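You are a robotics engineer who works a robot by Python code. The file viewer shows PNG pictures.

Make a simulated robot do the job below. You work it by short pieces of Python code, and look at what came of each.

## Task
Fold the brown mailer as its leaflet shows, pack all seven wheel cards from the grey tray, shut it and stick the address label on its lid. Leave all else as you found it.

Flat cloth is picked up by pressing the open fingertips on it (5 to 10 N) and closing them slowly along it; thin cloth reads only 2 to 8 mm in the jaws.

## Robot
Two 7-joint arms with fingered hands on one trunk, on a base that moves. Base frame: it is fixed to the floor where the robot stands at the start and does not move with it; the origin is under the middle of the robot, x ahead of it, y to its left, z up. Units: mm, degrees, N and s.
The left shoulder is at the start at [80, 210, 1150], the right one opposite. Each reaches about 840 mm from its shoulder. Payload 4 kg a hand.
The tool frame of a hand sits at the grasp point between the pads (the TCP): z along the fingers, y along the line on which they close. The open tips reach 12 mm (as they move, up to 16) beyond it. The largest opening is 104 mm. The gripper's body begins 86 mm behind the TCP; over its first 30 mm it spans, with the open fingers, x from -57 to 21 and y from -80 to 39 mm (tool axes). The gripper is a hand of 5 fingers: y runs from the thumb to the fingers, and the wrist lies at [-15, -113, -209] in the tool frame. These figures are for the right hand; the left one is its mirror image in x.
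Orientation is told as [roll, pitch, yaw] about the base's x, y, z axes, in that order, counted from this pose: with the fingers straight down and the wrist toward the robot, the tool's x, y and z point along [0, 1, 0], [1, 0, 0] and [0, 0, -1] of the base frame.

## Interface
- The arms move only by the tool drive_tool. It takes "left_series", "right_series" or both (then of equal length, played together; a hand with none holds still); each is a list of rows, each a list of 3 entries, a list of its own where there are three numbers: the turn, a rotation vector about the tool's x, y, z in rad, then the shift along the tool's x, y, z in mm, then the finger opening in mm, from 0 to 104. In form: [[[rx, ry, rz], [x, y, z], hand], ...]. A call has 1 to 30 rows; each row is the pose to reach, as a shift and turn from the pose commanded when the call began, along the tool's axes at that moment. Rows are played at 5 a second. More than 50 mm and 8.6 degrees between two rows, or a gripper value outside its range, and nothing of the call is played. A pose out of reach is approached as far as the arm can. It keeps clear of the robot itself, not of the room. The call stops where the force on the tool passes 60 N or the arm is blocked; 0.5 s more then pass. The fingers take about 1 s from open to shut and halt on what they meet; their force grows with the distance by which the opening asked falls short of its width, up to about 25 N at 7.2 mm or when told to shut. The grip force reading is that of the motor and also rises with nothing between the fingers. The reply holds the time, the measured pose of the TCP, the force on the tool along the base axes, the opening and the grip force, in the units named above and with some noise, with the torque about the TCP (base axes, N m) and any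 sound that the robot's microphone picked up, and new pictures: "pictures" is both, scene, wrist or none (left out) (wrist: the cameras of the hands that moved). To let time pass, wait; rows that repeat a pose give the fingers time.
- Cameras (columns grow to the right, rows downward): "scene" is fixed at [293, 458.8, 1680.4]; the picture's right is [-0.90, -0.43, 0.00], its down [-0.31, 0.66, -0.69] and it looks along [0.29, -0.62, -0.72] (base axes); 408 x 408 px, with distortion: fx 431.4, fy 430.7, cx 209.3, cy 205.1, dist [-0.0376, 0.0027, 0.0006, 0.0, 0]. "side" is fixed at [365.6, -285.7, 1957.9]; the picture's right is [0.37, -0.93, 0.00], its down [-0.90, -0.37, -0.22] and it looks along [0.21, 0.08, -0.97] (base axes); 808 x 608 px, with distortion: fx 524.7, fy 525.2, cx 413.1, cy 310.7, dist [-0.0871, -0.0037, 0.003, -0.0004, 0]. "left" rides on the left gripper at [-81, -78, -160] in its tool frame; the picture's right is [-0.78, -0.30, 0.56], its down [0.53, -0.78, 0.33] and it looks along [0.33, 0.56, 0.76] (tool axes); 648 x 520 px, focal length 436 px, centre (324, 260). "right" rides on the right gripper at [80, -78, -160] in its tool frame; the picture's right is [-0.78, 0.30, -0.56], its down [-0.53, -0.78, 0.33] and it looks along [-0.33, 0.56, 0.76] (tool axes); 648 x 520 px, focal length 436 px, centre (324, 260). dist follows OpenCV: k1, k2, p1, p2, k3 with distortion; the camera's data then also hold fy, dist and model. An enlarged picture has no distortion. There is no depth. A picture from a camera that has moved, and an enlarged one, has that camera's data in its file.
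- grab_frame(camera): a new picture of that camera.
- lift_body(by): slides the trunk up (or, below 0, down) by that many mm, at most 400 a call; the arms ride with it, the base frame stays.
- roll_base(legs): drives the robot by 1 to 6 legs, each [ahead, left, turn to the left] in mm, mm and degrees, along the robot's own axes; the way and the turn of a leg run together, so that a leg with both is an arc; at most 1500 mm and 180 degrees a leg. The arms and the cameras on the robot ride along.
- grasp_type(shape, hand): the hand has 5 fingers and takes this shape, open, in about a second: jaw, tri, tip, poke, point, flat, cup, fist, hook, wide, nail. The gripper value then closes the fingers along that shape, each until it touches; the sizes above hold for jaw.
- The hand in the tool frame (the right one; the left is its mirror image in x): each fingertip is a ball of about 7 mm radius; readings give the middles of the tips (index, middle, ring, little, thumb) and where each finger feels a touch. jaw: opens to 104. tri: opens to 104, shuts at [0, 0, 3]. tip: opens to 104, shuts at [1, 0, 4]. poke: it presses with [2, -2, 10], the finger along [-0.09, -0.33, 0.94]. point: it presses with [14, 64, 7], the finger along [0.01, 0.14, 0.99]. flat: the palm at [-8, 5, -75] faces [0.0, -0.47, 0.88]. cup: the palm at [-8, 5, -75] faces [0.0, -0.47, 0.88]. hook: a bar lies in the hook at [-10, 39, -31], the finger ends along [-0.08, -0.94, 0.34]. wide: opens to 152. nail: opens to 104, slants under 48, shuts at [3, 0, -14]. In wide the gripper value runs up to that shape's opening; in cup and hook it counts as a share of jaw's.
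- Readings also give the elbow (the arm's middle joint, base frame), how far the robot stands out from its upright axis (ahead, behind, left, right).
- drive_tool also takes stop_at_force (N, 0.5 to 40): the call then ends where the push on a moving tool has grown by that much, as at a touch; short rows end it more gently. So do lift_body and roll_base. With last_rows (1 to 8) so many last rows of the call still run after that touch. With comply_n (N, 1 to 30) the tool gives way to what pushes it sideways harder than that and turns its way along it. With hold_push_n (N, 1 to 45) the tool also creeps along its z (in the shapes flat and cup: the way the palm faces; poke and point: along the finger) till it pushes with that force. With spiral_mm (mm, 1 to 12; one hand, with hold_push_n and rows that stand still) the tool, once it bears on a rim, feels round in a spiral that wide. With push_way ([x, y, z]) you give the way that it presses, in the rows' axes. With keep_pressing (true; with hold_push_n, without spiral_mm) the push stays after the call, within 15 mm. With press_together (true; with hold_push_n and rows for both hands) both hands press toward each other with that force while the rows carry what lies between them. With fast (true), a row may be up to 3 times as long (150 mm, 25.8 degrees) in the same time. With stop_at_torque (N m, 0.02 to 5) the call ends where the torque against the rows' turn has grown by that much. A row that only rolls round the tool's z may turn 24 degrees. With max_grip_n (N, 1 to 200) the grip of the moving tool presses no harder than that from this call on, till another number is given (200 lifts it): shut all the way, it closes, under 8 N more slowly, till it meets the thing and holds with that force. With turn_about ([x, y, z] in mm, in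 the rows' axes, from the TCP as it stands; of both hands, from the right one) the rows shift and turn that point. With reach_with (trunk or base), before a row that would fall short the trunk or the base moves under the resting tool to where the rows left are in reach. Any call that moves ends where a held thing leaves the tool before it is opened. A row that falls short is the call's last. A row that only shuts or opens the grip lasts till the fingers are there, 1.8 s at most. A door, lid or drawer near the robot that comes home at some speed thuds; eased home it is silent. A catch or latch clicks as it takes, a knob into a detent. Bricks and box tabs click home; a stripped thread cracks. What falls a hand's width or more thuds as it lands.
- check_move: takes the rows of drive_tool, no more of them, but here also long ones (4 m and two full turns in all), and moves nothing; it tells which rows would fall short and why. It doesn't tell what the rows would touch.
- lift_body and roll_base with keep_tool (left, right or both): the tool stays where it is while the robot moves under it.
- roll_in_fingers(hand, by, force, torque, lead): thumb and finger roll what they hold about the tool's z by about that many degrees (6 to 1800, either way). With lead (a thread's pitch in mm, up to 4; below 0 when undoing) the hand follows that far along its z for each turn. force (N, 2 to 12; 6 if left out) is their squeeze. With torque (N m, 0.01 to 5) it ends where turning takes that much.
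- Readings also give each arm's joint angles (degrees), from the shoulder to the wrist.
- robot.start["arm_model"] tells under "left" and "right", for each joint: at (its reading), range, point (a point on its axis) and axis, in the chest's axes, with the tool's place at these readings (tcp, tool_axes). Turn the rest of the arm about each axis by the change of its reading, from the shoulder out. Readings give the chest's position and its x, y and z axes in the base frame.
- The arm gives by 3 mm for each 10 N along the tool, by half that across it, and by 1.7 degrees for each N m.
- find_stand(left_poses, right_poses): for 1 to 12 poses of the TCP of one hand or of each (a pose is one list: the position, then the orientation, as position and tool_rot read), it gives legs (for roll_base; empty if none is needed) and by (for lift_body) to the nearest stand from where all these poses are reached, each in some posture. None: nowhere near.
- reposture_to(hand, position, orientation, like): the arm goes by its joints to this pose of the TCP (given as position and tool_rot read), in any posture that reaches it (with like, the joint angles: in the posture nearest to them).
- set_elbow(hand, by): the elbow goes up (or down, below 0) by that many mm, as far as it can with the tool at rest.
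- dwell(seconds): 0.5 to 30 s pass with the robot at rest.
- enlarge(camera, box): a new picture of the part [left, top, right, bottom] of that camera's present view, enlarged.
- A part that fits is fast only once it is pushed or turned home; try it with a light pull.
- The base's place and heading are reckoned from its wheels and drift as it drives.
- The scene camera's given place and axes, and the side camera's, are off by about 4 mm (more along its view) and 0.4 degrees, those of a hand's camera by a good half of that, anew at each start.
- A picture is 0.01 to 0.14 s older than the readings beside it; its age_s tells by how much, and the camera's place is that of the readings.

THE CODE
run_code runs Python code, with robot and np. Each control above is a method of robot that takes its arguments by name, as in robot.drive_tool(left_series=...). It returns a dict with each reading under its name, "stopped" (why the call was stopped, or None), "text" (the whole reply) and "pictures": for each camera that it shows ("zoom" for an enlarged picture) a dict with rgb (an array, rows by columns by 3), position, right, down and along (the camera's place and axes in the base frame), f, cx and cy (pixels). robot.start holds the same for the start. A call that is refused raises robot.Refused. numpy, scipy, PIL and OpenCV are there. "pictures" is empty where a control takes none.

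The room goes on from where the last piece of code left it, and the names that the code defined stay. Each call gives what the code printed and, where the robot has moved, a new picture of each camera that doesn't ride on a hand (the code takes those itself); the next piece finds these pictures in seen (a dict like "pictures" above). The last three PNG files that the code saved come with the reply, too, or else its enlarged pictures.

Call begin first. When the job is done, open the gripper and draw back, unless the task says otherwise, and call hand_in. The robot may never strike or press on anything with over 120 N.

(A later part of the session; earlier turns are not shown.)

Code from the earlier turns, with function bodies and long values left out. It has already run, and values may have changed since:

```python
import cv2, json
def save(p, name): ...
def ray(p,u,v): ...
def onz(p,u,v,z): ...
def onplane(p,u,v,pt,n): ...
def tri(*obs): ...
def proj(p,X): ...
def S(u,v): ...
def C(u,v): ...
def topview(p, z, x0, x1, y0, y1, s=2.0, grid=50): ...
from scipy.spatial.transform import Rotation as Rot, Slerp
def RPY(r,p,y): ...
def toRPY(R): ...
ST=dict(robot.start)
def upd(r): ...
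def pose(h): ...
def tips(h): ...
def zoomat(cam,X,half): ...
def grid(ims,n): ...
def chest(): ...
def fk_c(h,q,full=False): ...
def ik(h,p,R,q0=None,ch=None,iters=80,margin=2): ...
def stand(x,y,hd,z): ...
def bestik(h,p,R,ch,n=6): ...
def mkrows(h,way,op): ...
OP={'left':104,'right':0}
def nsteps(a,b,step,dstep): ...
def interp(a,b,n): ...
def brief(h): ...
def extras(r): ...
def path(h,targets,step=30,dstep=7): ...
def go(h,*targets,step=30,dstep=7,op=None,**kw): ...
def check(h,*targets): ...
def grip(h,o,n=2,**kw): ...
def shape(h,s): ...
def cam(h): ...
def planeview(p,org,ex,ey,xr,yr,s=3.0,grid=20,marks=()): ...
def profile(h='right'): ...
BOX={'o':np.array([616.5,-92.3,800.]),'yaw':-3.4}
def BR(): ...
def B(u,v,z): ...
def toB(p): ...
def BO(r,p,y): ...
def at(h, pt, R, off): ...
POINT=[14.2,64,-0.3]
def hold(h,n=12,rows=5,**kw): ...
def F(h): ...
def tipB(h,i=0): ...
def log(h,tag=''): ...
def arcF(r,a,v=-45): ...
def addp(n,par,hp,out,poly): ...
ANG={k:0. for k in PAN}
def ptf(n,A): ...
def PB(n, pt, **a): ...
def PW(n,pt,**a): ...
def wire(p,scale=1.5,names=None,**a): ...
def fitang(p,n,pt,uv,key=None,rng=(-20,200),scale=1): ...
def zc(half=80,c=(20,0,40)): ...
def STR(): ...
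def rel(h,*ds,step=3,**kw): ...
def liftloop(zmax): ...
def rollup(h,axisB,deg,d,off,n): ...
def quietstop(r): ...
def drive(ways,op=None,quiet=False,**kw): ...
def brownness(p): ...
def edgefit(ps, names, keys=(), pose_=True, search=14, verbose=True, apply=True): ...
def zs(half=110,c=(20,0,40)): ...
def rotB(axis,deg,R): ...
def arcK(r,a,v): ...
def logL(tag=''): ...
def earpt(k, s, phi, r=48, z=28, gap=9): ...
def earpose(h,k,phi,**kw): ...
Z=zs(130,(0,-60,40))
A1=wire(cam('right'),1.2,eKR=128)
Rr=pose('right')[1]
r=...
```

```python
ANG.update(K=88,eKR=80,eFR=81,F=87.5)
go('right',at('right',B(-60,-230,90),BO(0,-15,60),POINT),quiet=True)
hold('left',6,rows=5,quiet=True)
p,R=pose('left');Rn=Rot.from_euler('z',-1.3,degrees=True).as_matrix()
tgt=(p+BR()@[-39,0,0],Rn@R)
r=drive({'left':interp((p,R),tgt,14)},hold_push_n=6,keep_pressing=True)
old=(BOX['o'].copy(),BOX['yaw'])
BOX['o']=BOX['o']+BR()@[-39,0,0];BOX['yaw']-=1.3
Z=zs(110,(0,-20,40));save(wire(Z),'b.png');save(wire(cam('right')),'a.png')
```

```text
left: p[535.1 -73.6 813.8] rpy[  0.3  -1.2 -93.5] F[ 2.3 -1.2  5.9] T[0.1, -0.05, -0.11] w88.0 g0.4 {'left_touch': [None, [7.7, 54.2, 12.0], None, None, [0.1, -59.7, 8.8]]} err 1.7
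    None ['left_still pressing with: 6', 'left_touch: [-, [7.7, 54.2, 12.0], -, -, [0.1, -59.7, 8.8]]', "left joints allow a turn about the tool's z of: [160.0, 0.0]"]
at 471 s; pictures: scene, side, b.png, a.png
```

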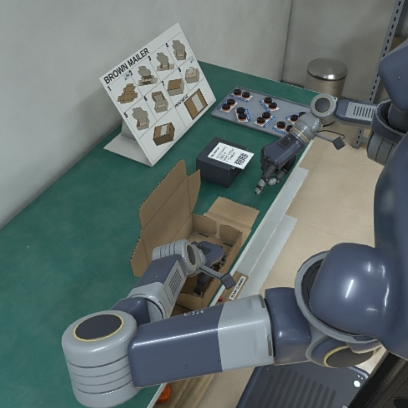

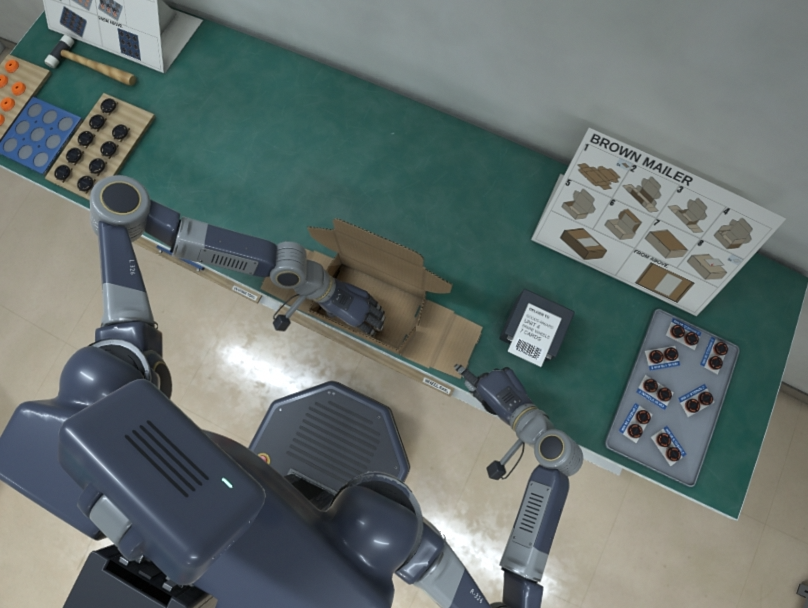

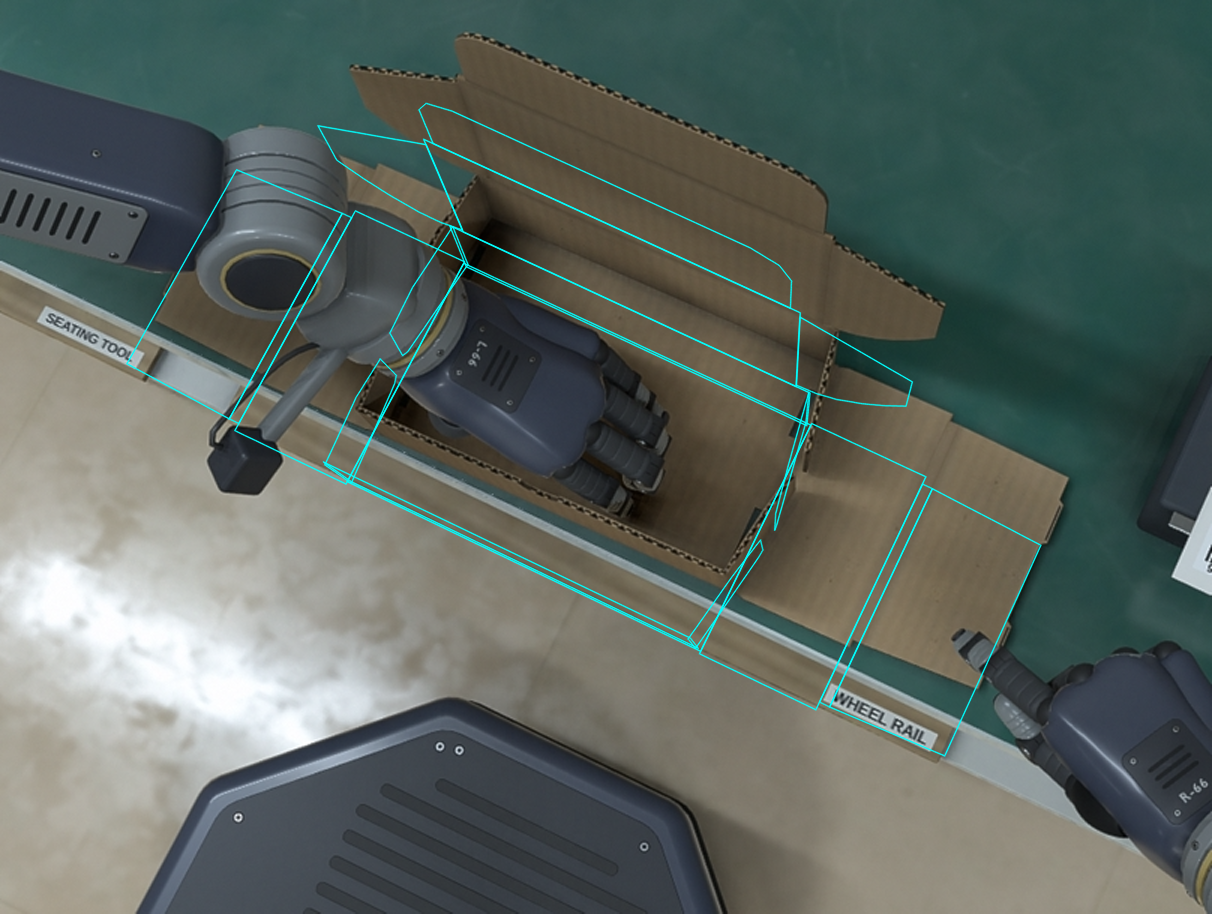

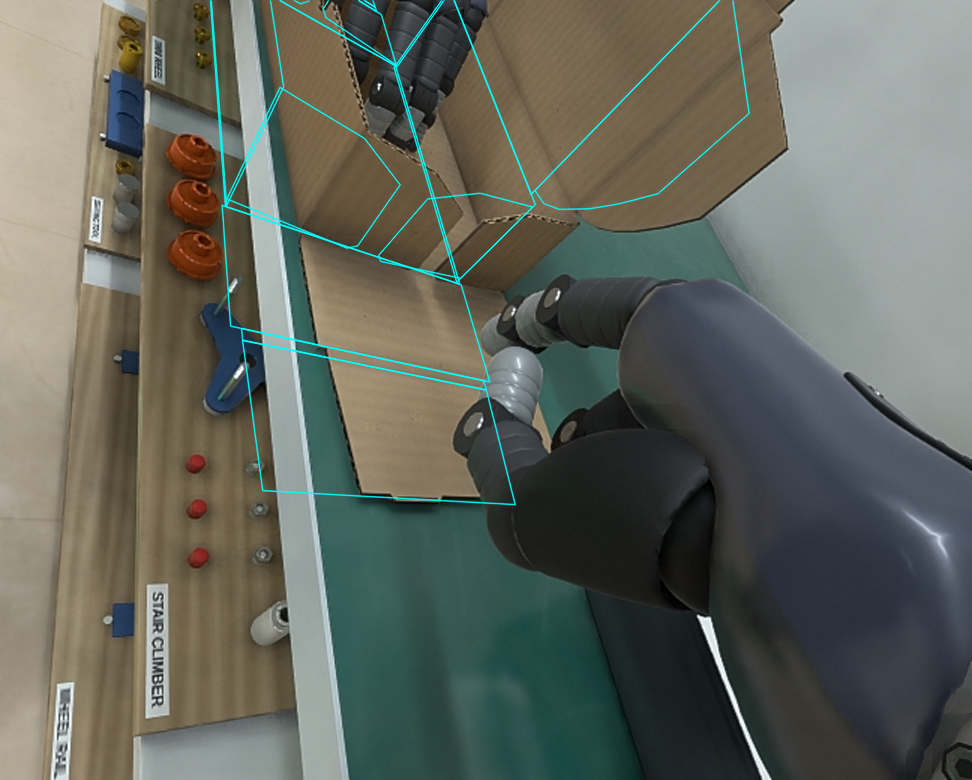

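```python
BOX['o'],BOX['yaw']=old[0].copy(),old[1]
rel('left',(6,0,12),(25,0,115),step=10,quiet=True)
go('left',(B(-30,230,170),BO(0,0,-70)),quiet=True)
go('right',(B(-100,-200,150),BO(0,0,30)),quiet=True)
shape('right','tri');OP['right']=50
go('right',(B(-70,-32,115),BO(0,0,0)),quiet=True);print(brief('right'),ST['right_elbow'])
Z=zs(120,(0,0,40));PL=cam('left');PR=cam('right')
edgefit([Z],['oL','iL','iR','oR'],search=14,apply=False);edgefit([PL,PR],['oL','iL','iR','oR'],search=14,apply=False)
save(wire(Z),'b.png');save(np.hstack([wire(PL,1.2),wire(PR,1.2)]),'a.png')
```

```text
right: p[ 512.4 -125.5  919.6] rpy[ 0.2  0.2 -2.1] F[-0.4  0.5  0.4] T[-0.03, -0.01, -0.01] w49.6 g0.1  [493.3, -423.0, 1132.7]
fit 45 pts rms 1.22 [579.4 -97.4 803. ] -2.21 {}
fit 53 pts rms 1.88 [577.8 -94.6 803. ] -2.5 {}
at 481 s; pictures: scene, side, b.png, a.png
```

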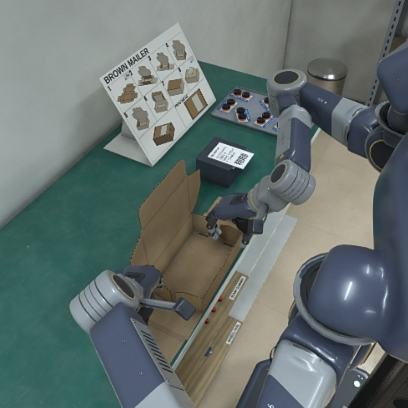

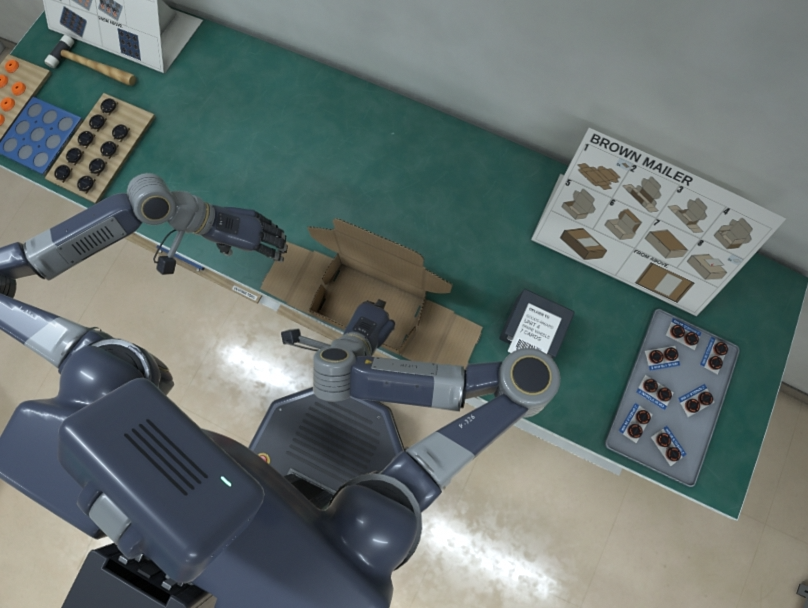

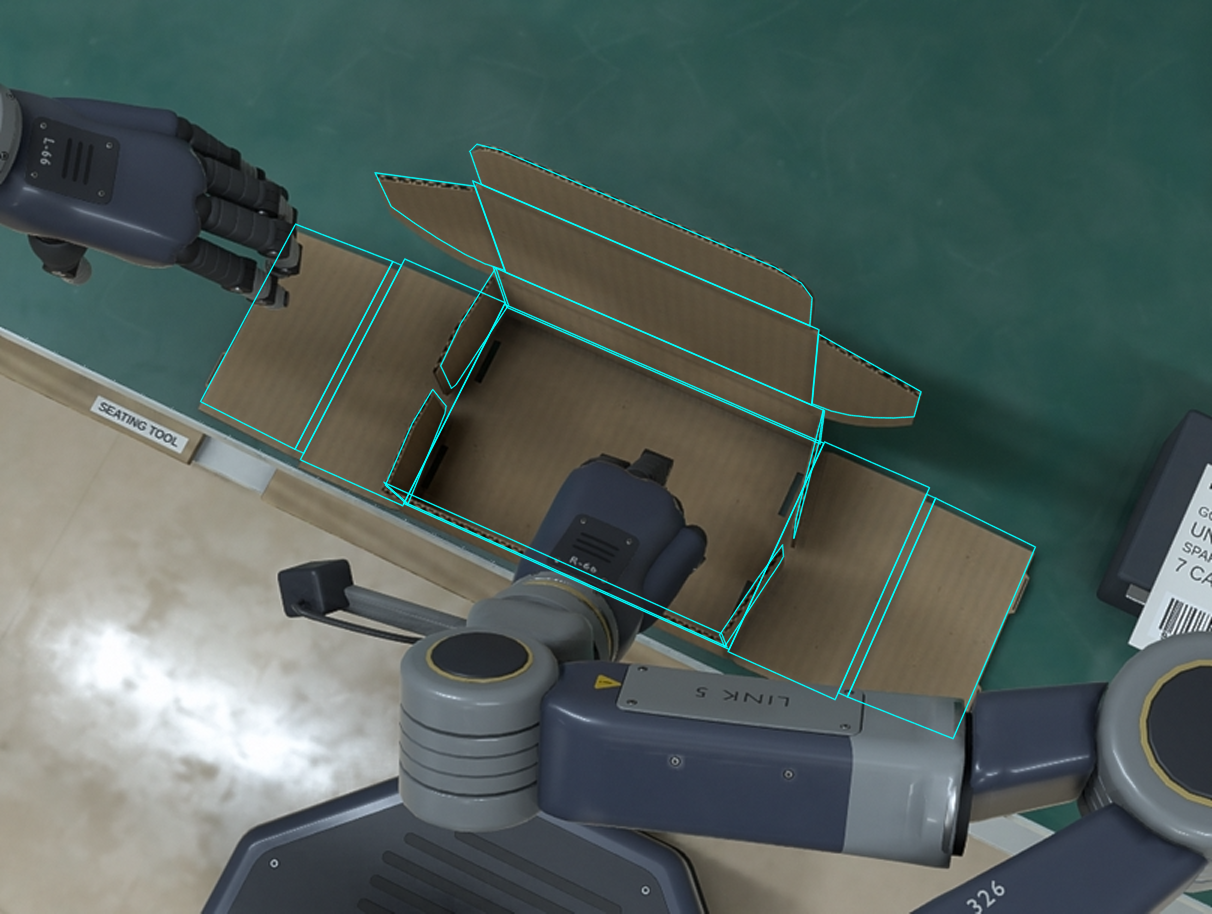

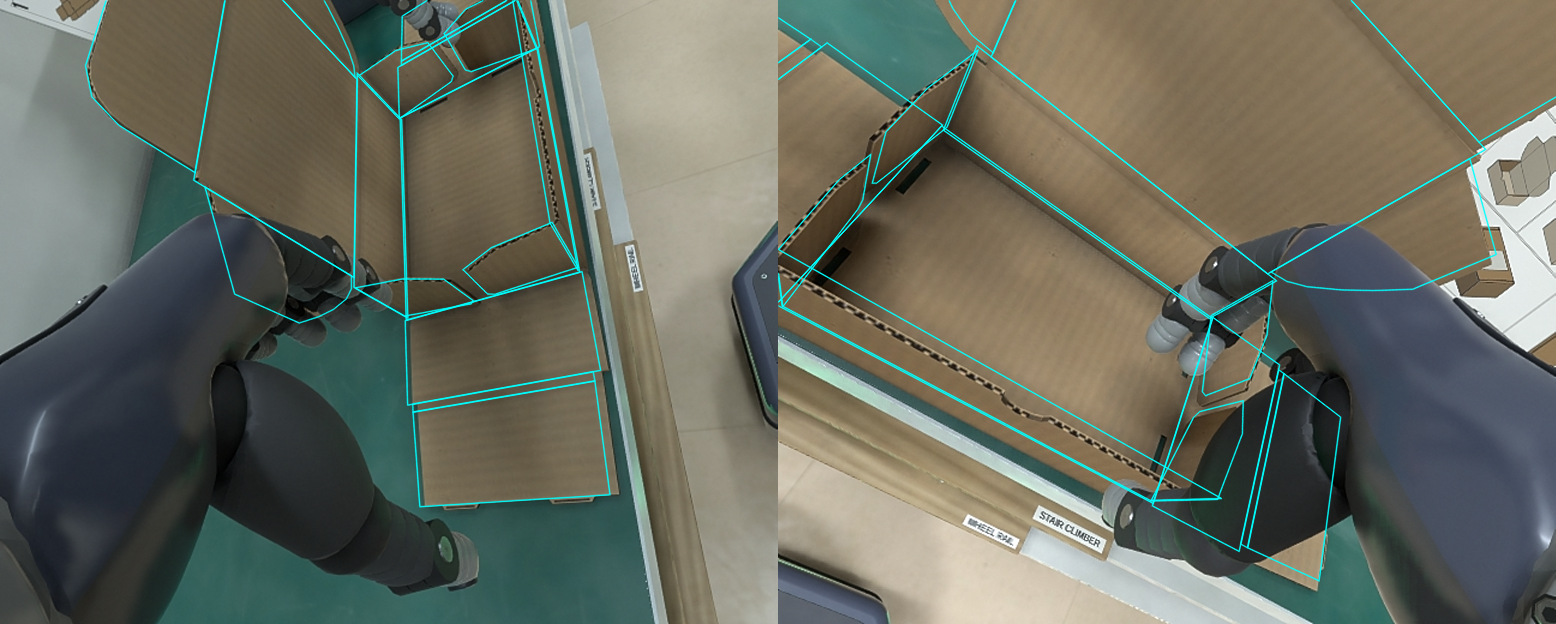

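```python
BOX['o'][:2]=[579,-96.5];BOX['yaw']=-2.3;ANG['F']=87
go('right',(B(-72,-32,54),BO(0,0,0)),step=10,quiet=True,stop_at_force=4)
grip('right',14,n=4,quiet=True);grip('right',0,n=4,max_grip_n=14,quiet=True);print(brief('right'))
G0=toB(pose('right')[0])
BOX['o'][:2]=[545,-95];BOX['yaw']=-3.5
go('right',(B(G0[0],G0[1],G0[2]+1),BO(0,0,0)),step=3)
grip('right',40,n=5,quiet=True);rel('right',(0,0,65),step=12,quiet=True)
go('right',(B(-150,-230,120),BO(0,-15,30)),quiet=True);shape('right','point')
Z=zs(120,(0,0,40));PL=cam('left');PR=cam('right')
edgefit([Z],['oL','iL','iR','oR'],search=14,apply=False);edgefit([PL,PR],['oL','iL','iR','oR'],search=14,apply=False)
save(wire(Z),'b.png');save(np.hstack([wire(PL,1.2),wire(PR,1.2)]),'a.png')
```

```text
right: p[ 505.4 -127.2  857.8] rpy[-0.3 -0.1 -2.6] F[-0.4  0.8 -0.5] T[-0.01, -0.02, -0.01] w0.3 g14.3 {'right_touch': [[9.4, 0.0, 4.0], [-7.6, 0.0, 3.9], None, None, [0.0, -3.1, 1.6]]}
right: p[ 470.4 -123.3  857.7] rpy[ 0.2  0.2 -3.1] F[-0.2 -0.5 -0.2] T[0.0, -0.04, 0.01] w0.3 g13.9 {'right_touch': [[8.4, 0.2, 3.5], [-7.7, -0.9, 4.5], None, None, [-0.1, -3.2, 1.8]]} err 1.4
    None ['right_touch: [[8.4, 0.2, 3.5], [-7.7, -0.9, 4.5], -, -, [-0.1, -3.2, 1.8]]', "right joints allow a turn about the tool's z of: [50.0, -70.0]"]
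  !! right hand out of reach, approached as far as the arm can: row 2 (row 2: the arm would meet the robot's body; short by 13.0 mm and 2.0 degrees)
fit 44 pts rms 1.48 [541.1 -96.9 803. ] -3.14 {}
fit 36 pts rms 1.76 [542.  -94.8 803. ] -2.84 {}
at 498 s; pictures: scene, side, b.png, a.png
```

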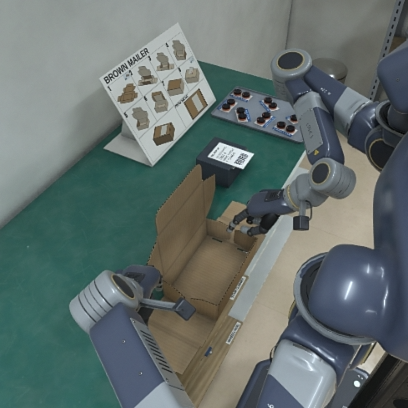

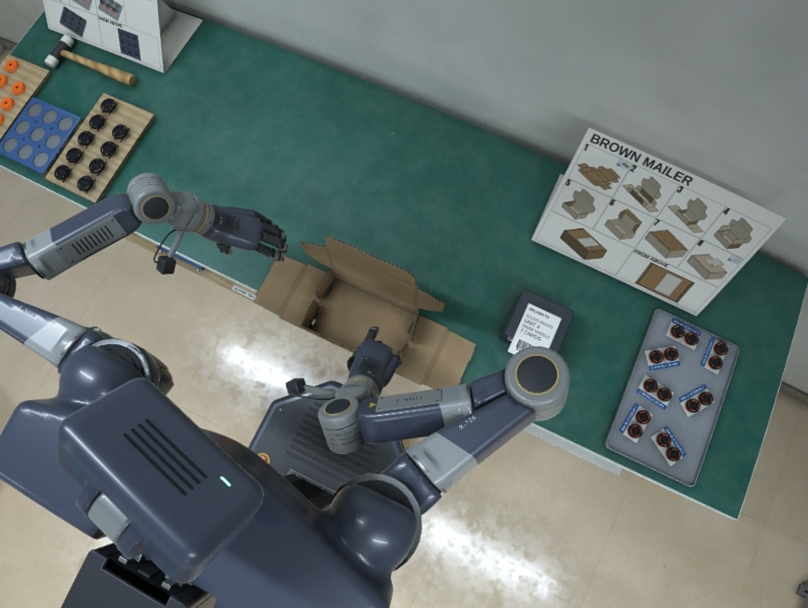

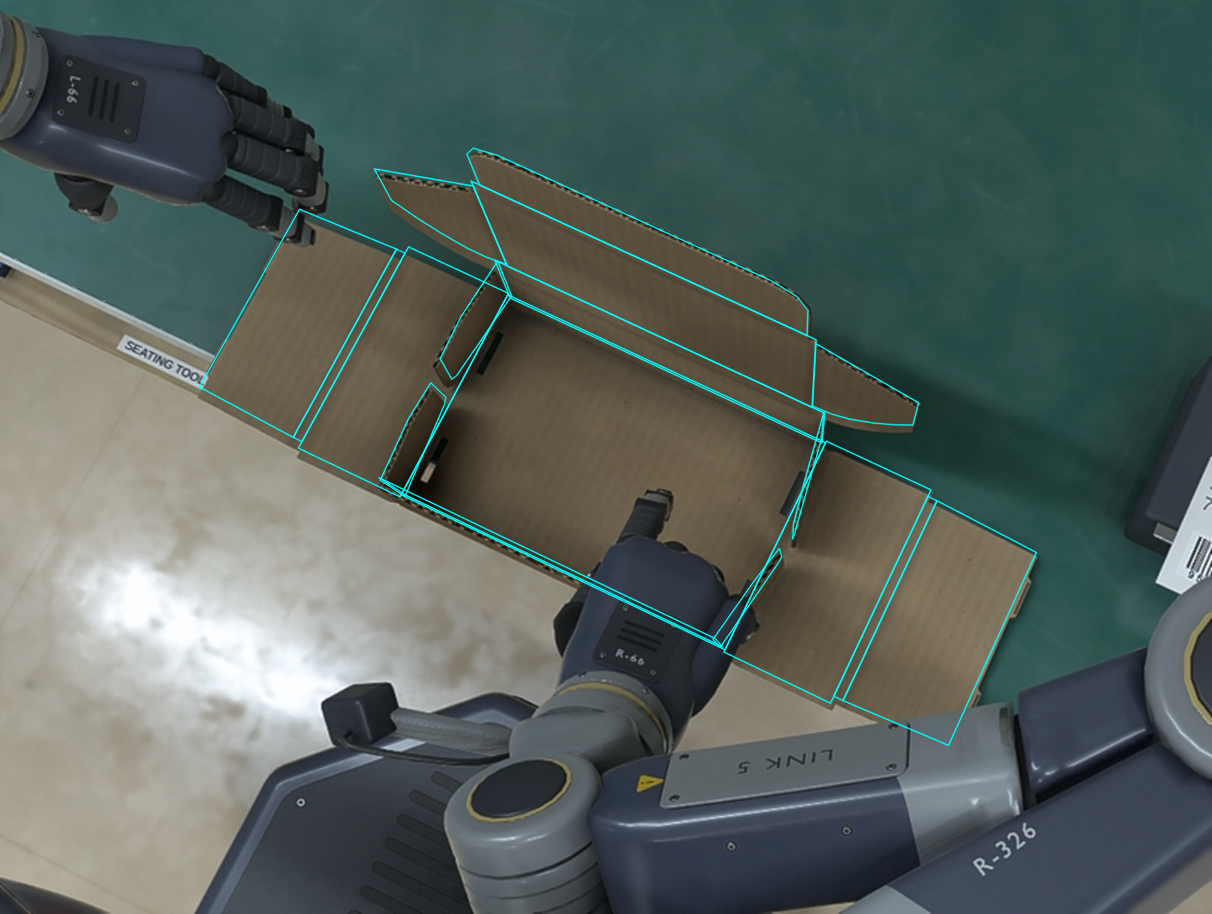

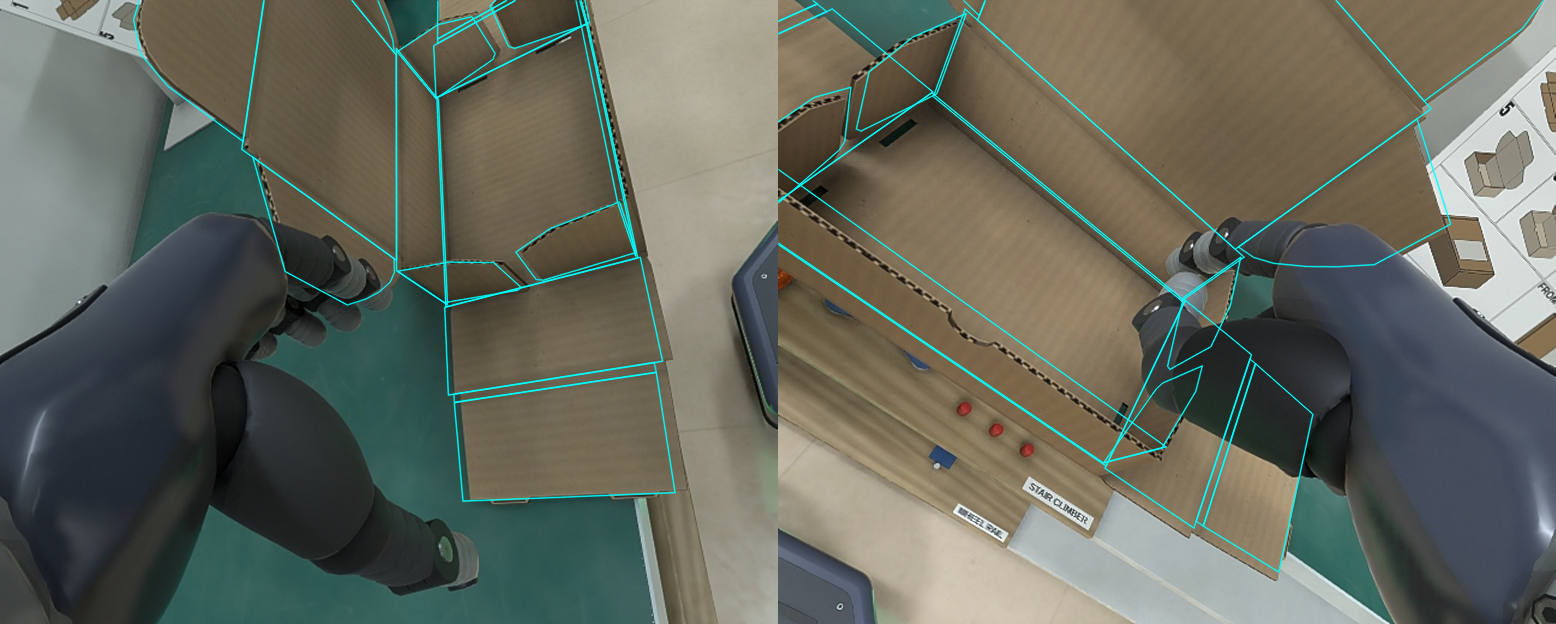

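```python
BOX['o'][:2]=[541.3,-96];BOX['yaw']=-3.05
r=upd(robot.roll_base(legs=[[-90,0,0]]));print(r['stopped'],ST['robot x, y, heading'])
print(check('right',(B(-170,-230,120),BO(0,-15,30))))
go('right',(B(-170,-230,120),BO(0,-15,30)));print(ST['right_elbow'],ST['right_joint angles'])
r=upd(robot.set_elbow(hand='right',by=-120));print(ST['right_elbow'],ST['right_joint angles'])
go('left',(B(-30,170,170),BO(0,0,-80)),op=40,quiet=True)
Z=zs(120,(0,0,40));PL=cam('left');PR=cam('right')
edgefit([Z],['oL','iL','iR','oR'],search=14,apply=False);edgefit([PL],['oL','iL','iR','oR'],search=14,apply=False);edgefit([PR],['oL','iL','iR','oR'],search=14,apply=False)
save(wire(Z),'b.png');save(np.hstack([wire(PL,1.2),wire(PR,1.2)]),'a.png')
```

```text
None [72.1, -62.0, -3.7]
right hand would fall short: row 1 (row 1: the arm would meet the robot's body; short by 159.0 mm and 27.0 degrees; another posture of the arm reaches the last pose; with reach_with the robot looks for a place from which the rows are in reach)
right fingertips at the last pose, as now bent (base frame): [[408.0, -275.0, 939.0], [345.0, -334.0, 976.0], [348.0, -349.0, 981.0], [353.0, -360.0, 984.0], [373.0, -290.0, 956.0]]
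right: p[ 364.5 -155.4  923.7] rpy[ 0.7 -2.8  2.7] F[-0.4 -1.   0.2] T[-0.04, 0.01, 0.0] w0.0 g0.1  err 161.3
    None ["right hand out of reach, approached as far as the arm can: row 1 (row 1: the arm would meet the robot's body; short by 25.0 mm and 4.0 degrees)", "right joints allow a turn about the tool's z of: [50.0, 0.0]"]
[397.6, -428.8, 1180.7] [23.6, 90.0, -109.6, 144.5, 38.1, -96.8, 117.9]
[359.8, -448.4, 1063.2] [30.2, 67.8, -103.3, 144.4, 26.1, -109.3, 97.9]
fit 36 pts rms 1.36 [541.  -98.8 803. ] -3.14 {}
fit 28 pts rms 0.67 [ 544.8 -105.1  803. ] -2.84 {}
fit 0 pts rms 0.0 [541.3 -96.  803. ] -3.05 {}
at 502 s; pictures: scene, side, b.png, a.png
```

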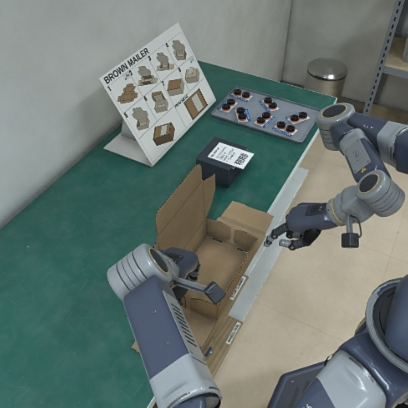

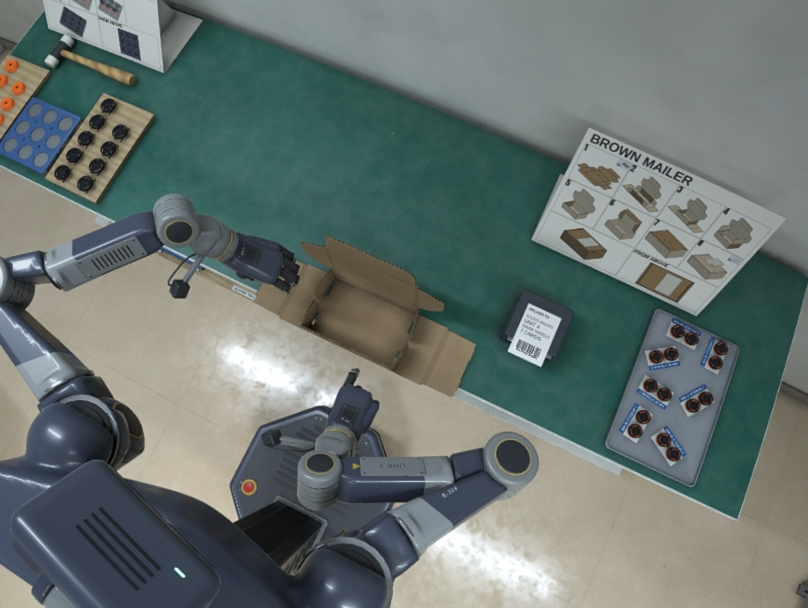

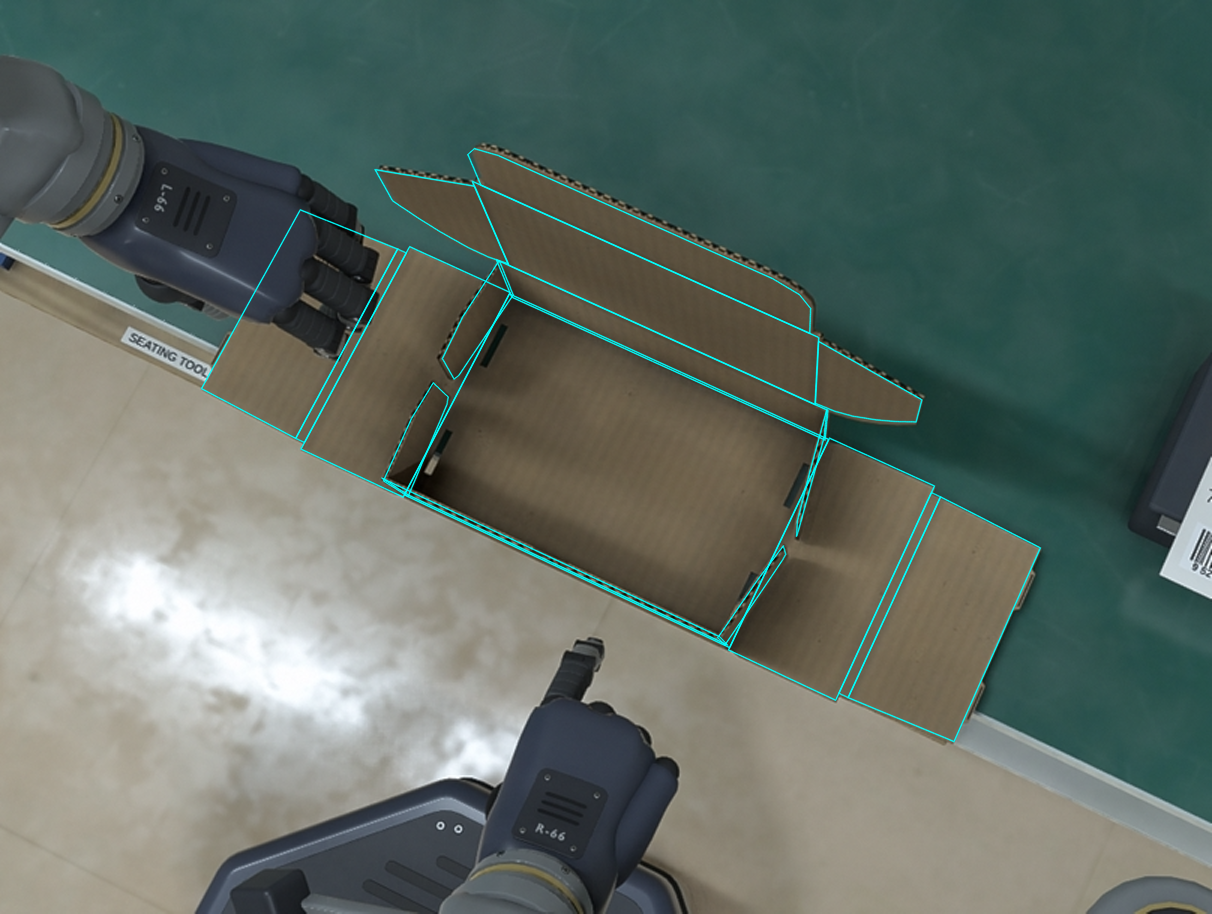

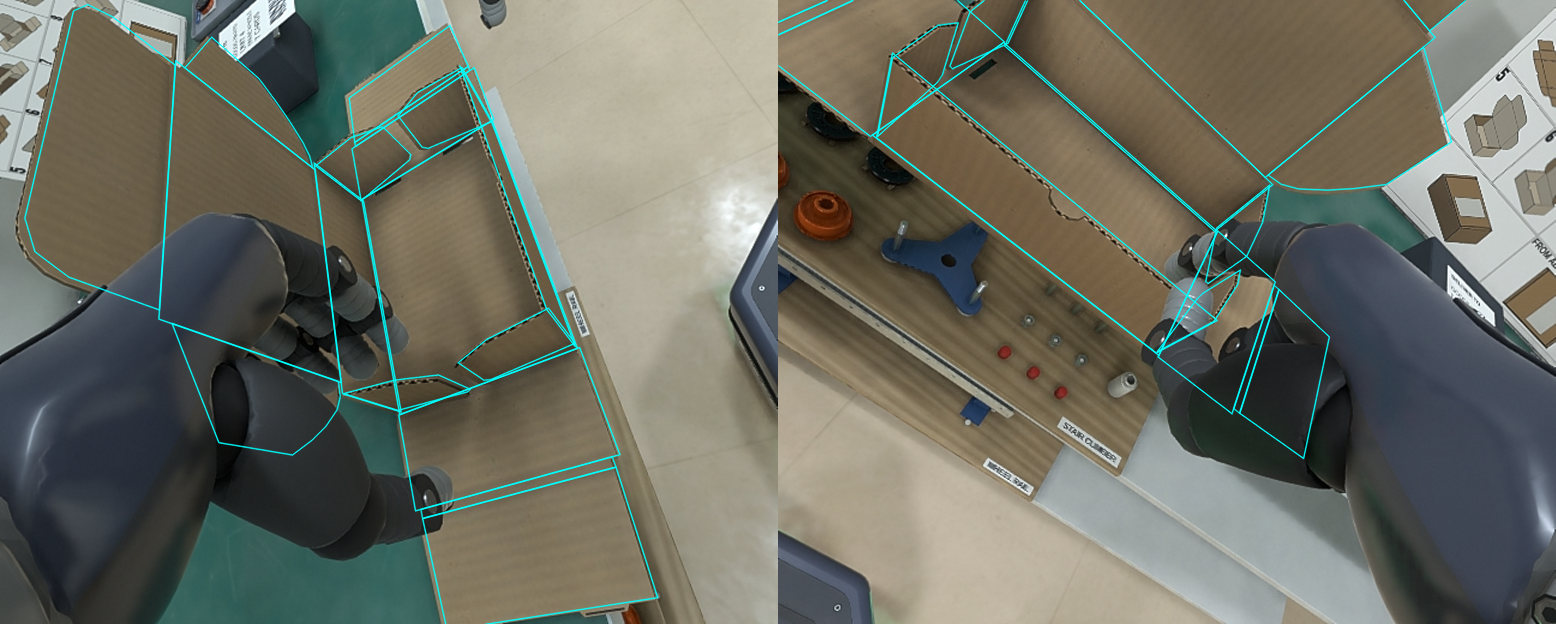

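```python
r=upd(robot.lift_body(by=70,keep_tool='both'));print(r['stopped'],brief('right'),ST['right_joint angles'])
Rf=BO(0,-35,20)
T=[(B(-185,-90,60),BO(0,-15,15)),(B(-200,-170,0),BO(0,-28,20)),at('right',B(-110,-165,-20),Rf,POINT)]
print(check('right',*T))
go('right',*T);print(ST['right_elbow'],ST['right_joint angles'])
Z=zs(120,(0,0,40));PL=cam('left');PR=cam('right')
def mark(im,p,X,scale):
    for uv in (proj(p,X)+.5)*scale-.5: cv2.circle(im,tuple(np.round(uv).astype(int).tolist()),4,(255,0,0),1,cv2.LINE_AA)
    return im
save(mark(wire(Z),Z,np.vstack([tips('right'),tips('left')]),1.5),'b.png');save(np.hstack([mark(wire(PL,1.2),PL,tips('right'),1.2),wire(PR,1.2)]),'a.png')
```

```text
None right: p[ 364.1 -157.9  922.3] rpy[ 0.8 -2.8  2.7] F[-0.3 -1.   0. ] T[0.03, 0.03, -0.03] w0.0 g0.0  [34.6, 65.2, -125.3, 137.8, 9.2, -97.7, 104.3]
right hand would fall short: row 1, 2, 3 (row 1: joint 3 at its end (1 is at the shoulder); short by 25.0 mm and 6.0 degrees; another posture of the arm reaches the last pose; with reach_with the robot looks for a place from which the rows are in reach)
right fingertips at the last pose, as now bent (base frame): [[422.0, -253.0, 783.0], [342.0, -303.0, 790.0], [342.0, -319.0, 793.0], [343.0, -331.0, 796.0], [381.0, -263.0, 787.0]]
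right: p[ 356.7 -166.9  887.9] rpy[  0.7 -10.1   8.4] F[0.6 0.1 0.2] T[0.01, -0.02, 0.0] w0.0 g0.1  err 184.9
    None ['right hand out of reach, approached as far as the arm can: row 2 (row 2: joint 3 at its end (1 is at the shoulder); short by 4.0 mm and 1.0 degrees)', "right joints allow a turn about the tool's z of: [50.0, 0.0]"]
[340.7, -471.3, 1131.0] [38.3, 65.1, -146.7, 134.5, -14.1, -91.2, 111.7]
at 505 s; pictures: scene, side, b.png, a.png
```

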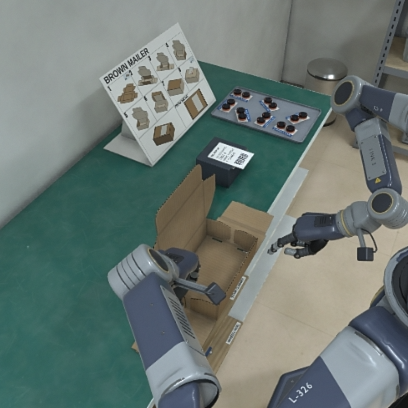

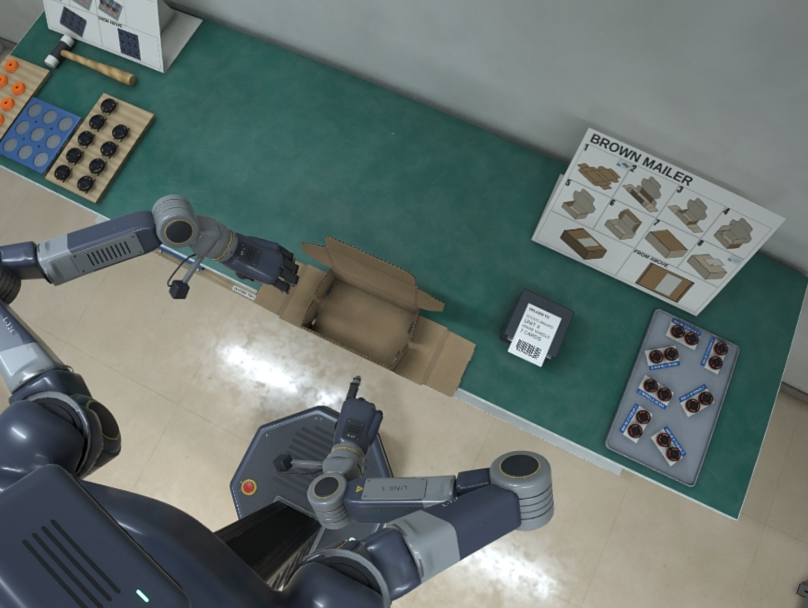

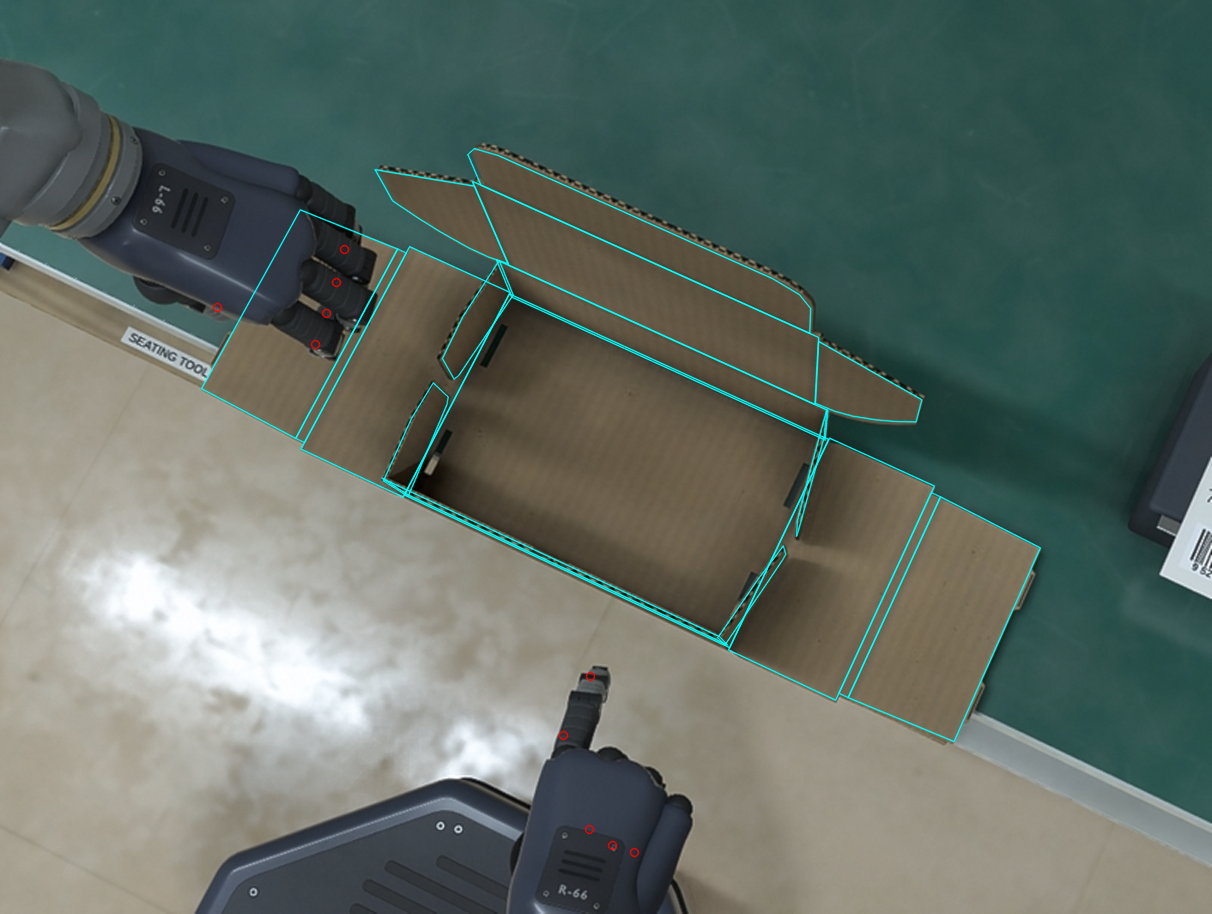

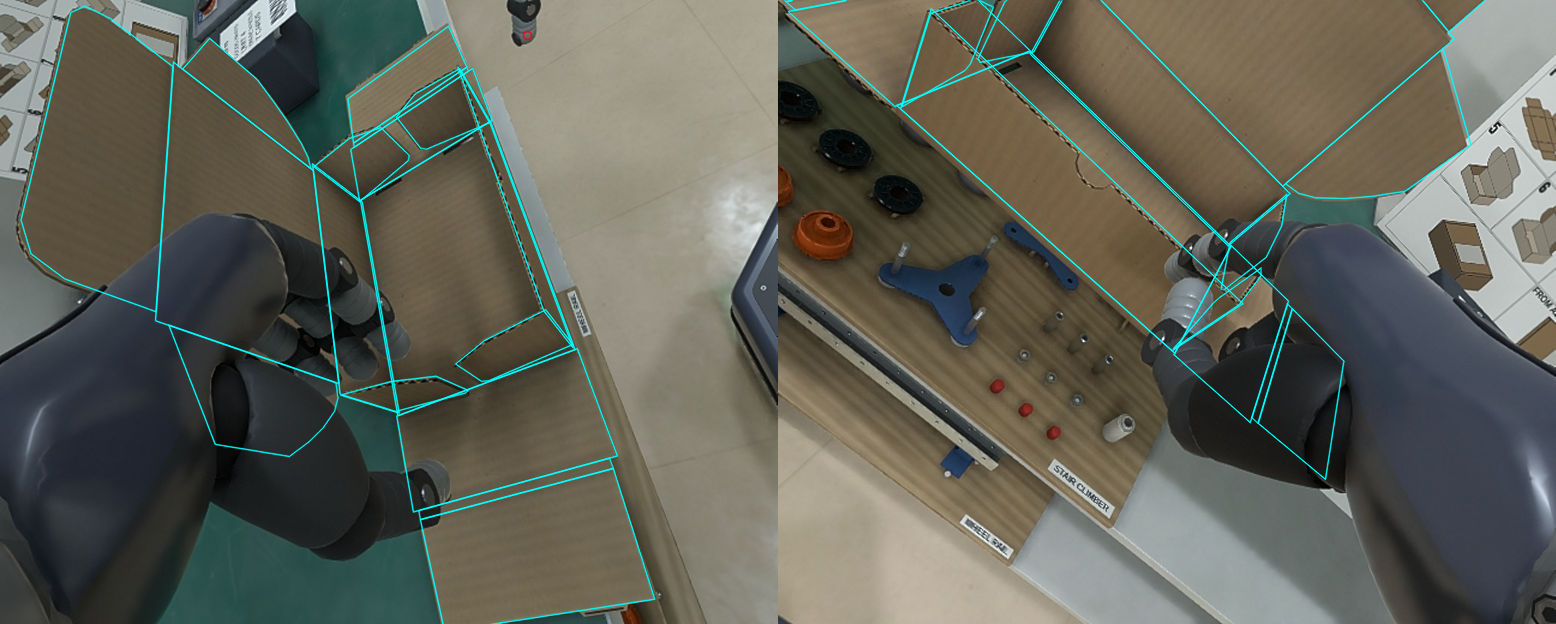

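```python
def preview(h,p,R,like):
    q1,e,_=ik(h,p,R,like);q0=np.array(ST[h+'_joint angles']);cp,cR=chest()
    print('target q',q1,'err',round(e,1))
    for t in np.linspace(0,1,7):
        P,RR,pts,_=fk_c(h,q0+(q1-q0)*t,True);print(' tcp',cp+cR@P,'elbow',cp+cR@pts[3],'wrist',cp+cR@pts[5])
    return q1
def check(h,*targets):
    w=[(np.array(p,float),R) for p,R in targets]
    return robot.check_move(**{h+'_series':mkrows(h,w,OP[h])})['text'].split('\n')[0]
def go(h,*targets,step=30,dstep=7,op=None,chk=True,**kw):
    p,R=pose(h)
    if chk and (np.linalg.norm(np.array(targets[-1][0])-p)>25 or len(targets)>2):
        t=check(h,*targets[:30])
        if not t.startswith('every row'): raise RuntimeError(t)
    return drive({h:path(h,targets,step,dstep)},{h:op} if op is not None else None,**kw)
q1=preview('right',[340,-400,900],BO(0,-22,35),[60,15,-20,110,60,-90,-60])
```

```text
target q [  43.5   -5.    28.9  111.4   65.5 -113.   -83.3] err 0.2
 tcp [ 355.7 -167.9  887.7] elbow [ 342.4 -471.  1130.5] wrist [ 211.3 -206.6 1073.5]
 tcp [ 416.3 -141.8  927.4] elbow [ 310.8 -456.8 1070.3] wrist [ 272.2 -162.3 1116.4]
 tcp [ 458.  -159.5  962.3] elbow [ 272.3 -428.5 1017.4] wrist [ 339.  -177.2 1168.2]
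 tcp [ 475.3 -208.5  977.7] elbow [ 230.6 -387.9  976.9] wrist [ 387.5 -252.9 1194.9]
 tcp [ 464.7 -273.9  968. ] elbow [ 189.6 -339.2  951.5] wrist [ 388.5 -362.7 1175.7]
 tcp [ 421.4 -341.6  937.2] elbow [ 152.1 -287.8  941.4] wrist [ 322.2 -462.5 1117.2]
 tcp [ 340.1 -399.9  900. ] elbow [ 119.1 -238.4  944.3] wrist [ 192.1 -509.6 1051.4]
at 505 s; pictures: none, as the robot has not moved
```

```python
r=upd(robot.reposture_to(hand='right',position=[340,-400,900],orientation=toRPY(BO(0,-22,35)).tolist(),like=q1.tolist()));print(r['stopped'],brief('right'),ST['right_joint angles'])
Rf=BO(0,-35,20)
def arcS(s,r,a,u): return B(u,s*(108+r*np.cos(np.radians(a))),-1+r*np.sin(np.radians(a)))
print(check('right',at('right',B(-110,-165,-20),Rf,POINT),at('right',B(-53,-165,-33),Rf,POINT),*[at('right',arcS(-1,57,a,-52),Rf,POINT) for a in (0,30,60,80)]))
go('left',(B(-10,50,130),BO(0,0,-90)),op=40,quiet=True)
Z=zs(120,(0,0,40));PL=cam('left');PR=cam('right')
save(mark(wire(Z),Z,np.vstack([tips('right'),tips('left')]),1.5),'b.png');save(np.hstack([wire(PL,1.2),wire(PR,1.2)]),'a.png')
```

```text
None right: p[ 340.2 -399.6  900.2] rpy[ -0.1 -22.2  32. ] F[0.1 0.3 0.2] T[0.0, 0.01, 0.01] w0.0 g0.1  [44.6, -4.9, 28.1, 111.0, 65.5, -113.2, -83.9]
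every row is in reach
at 513 s; pictures: scene, side, b.png, a.png
```

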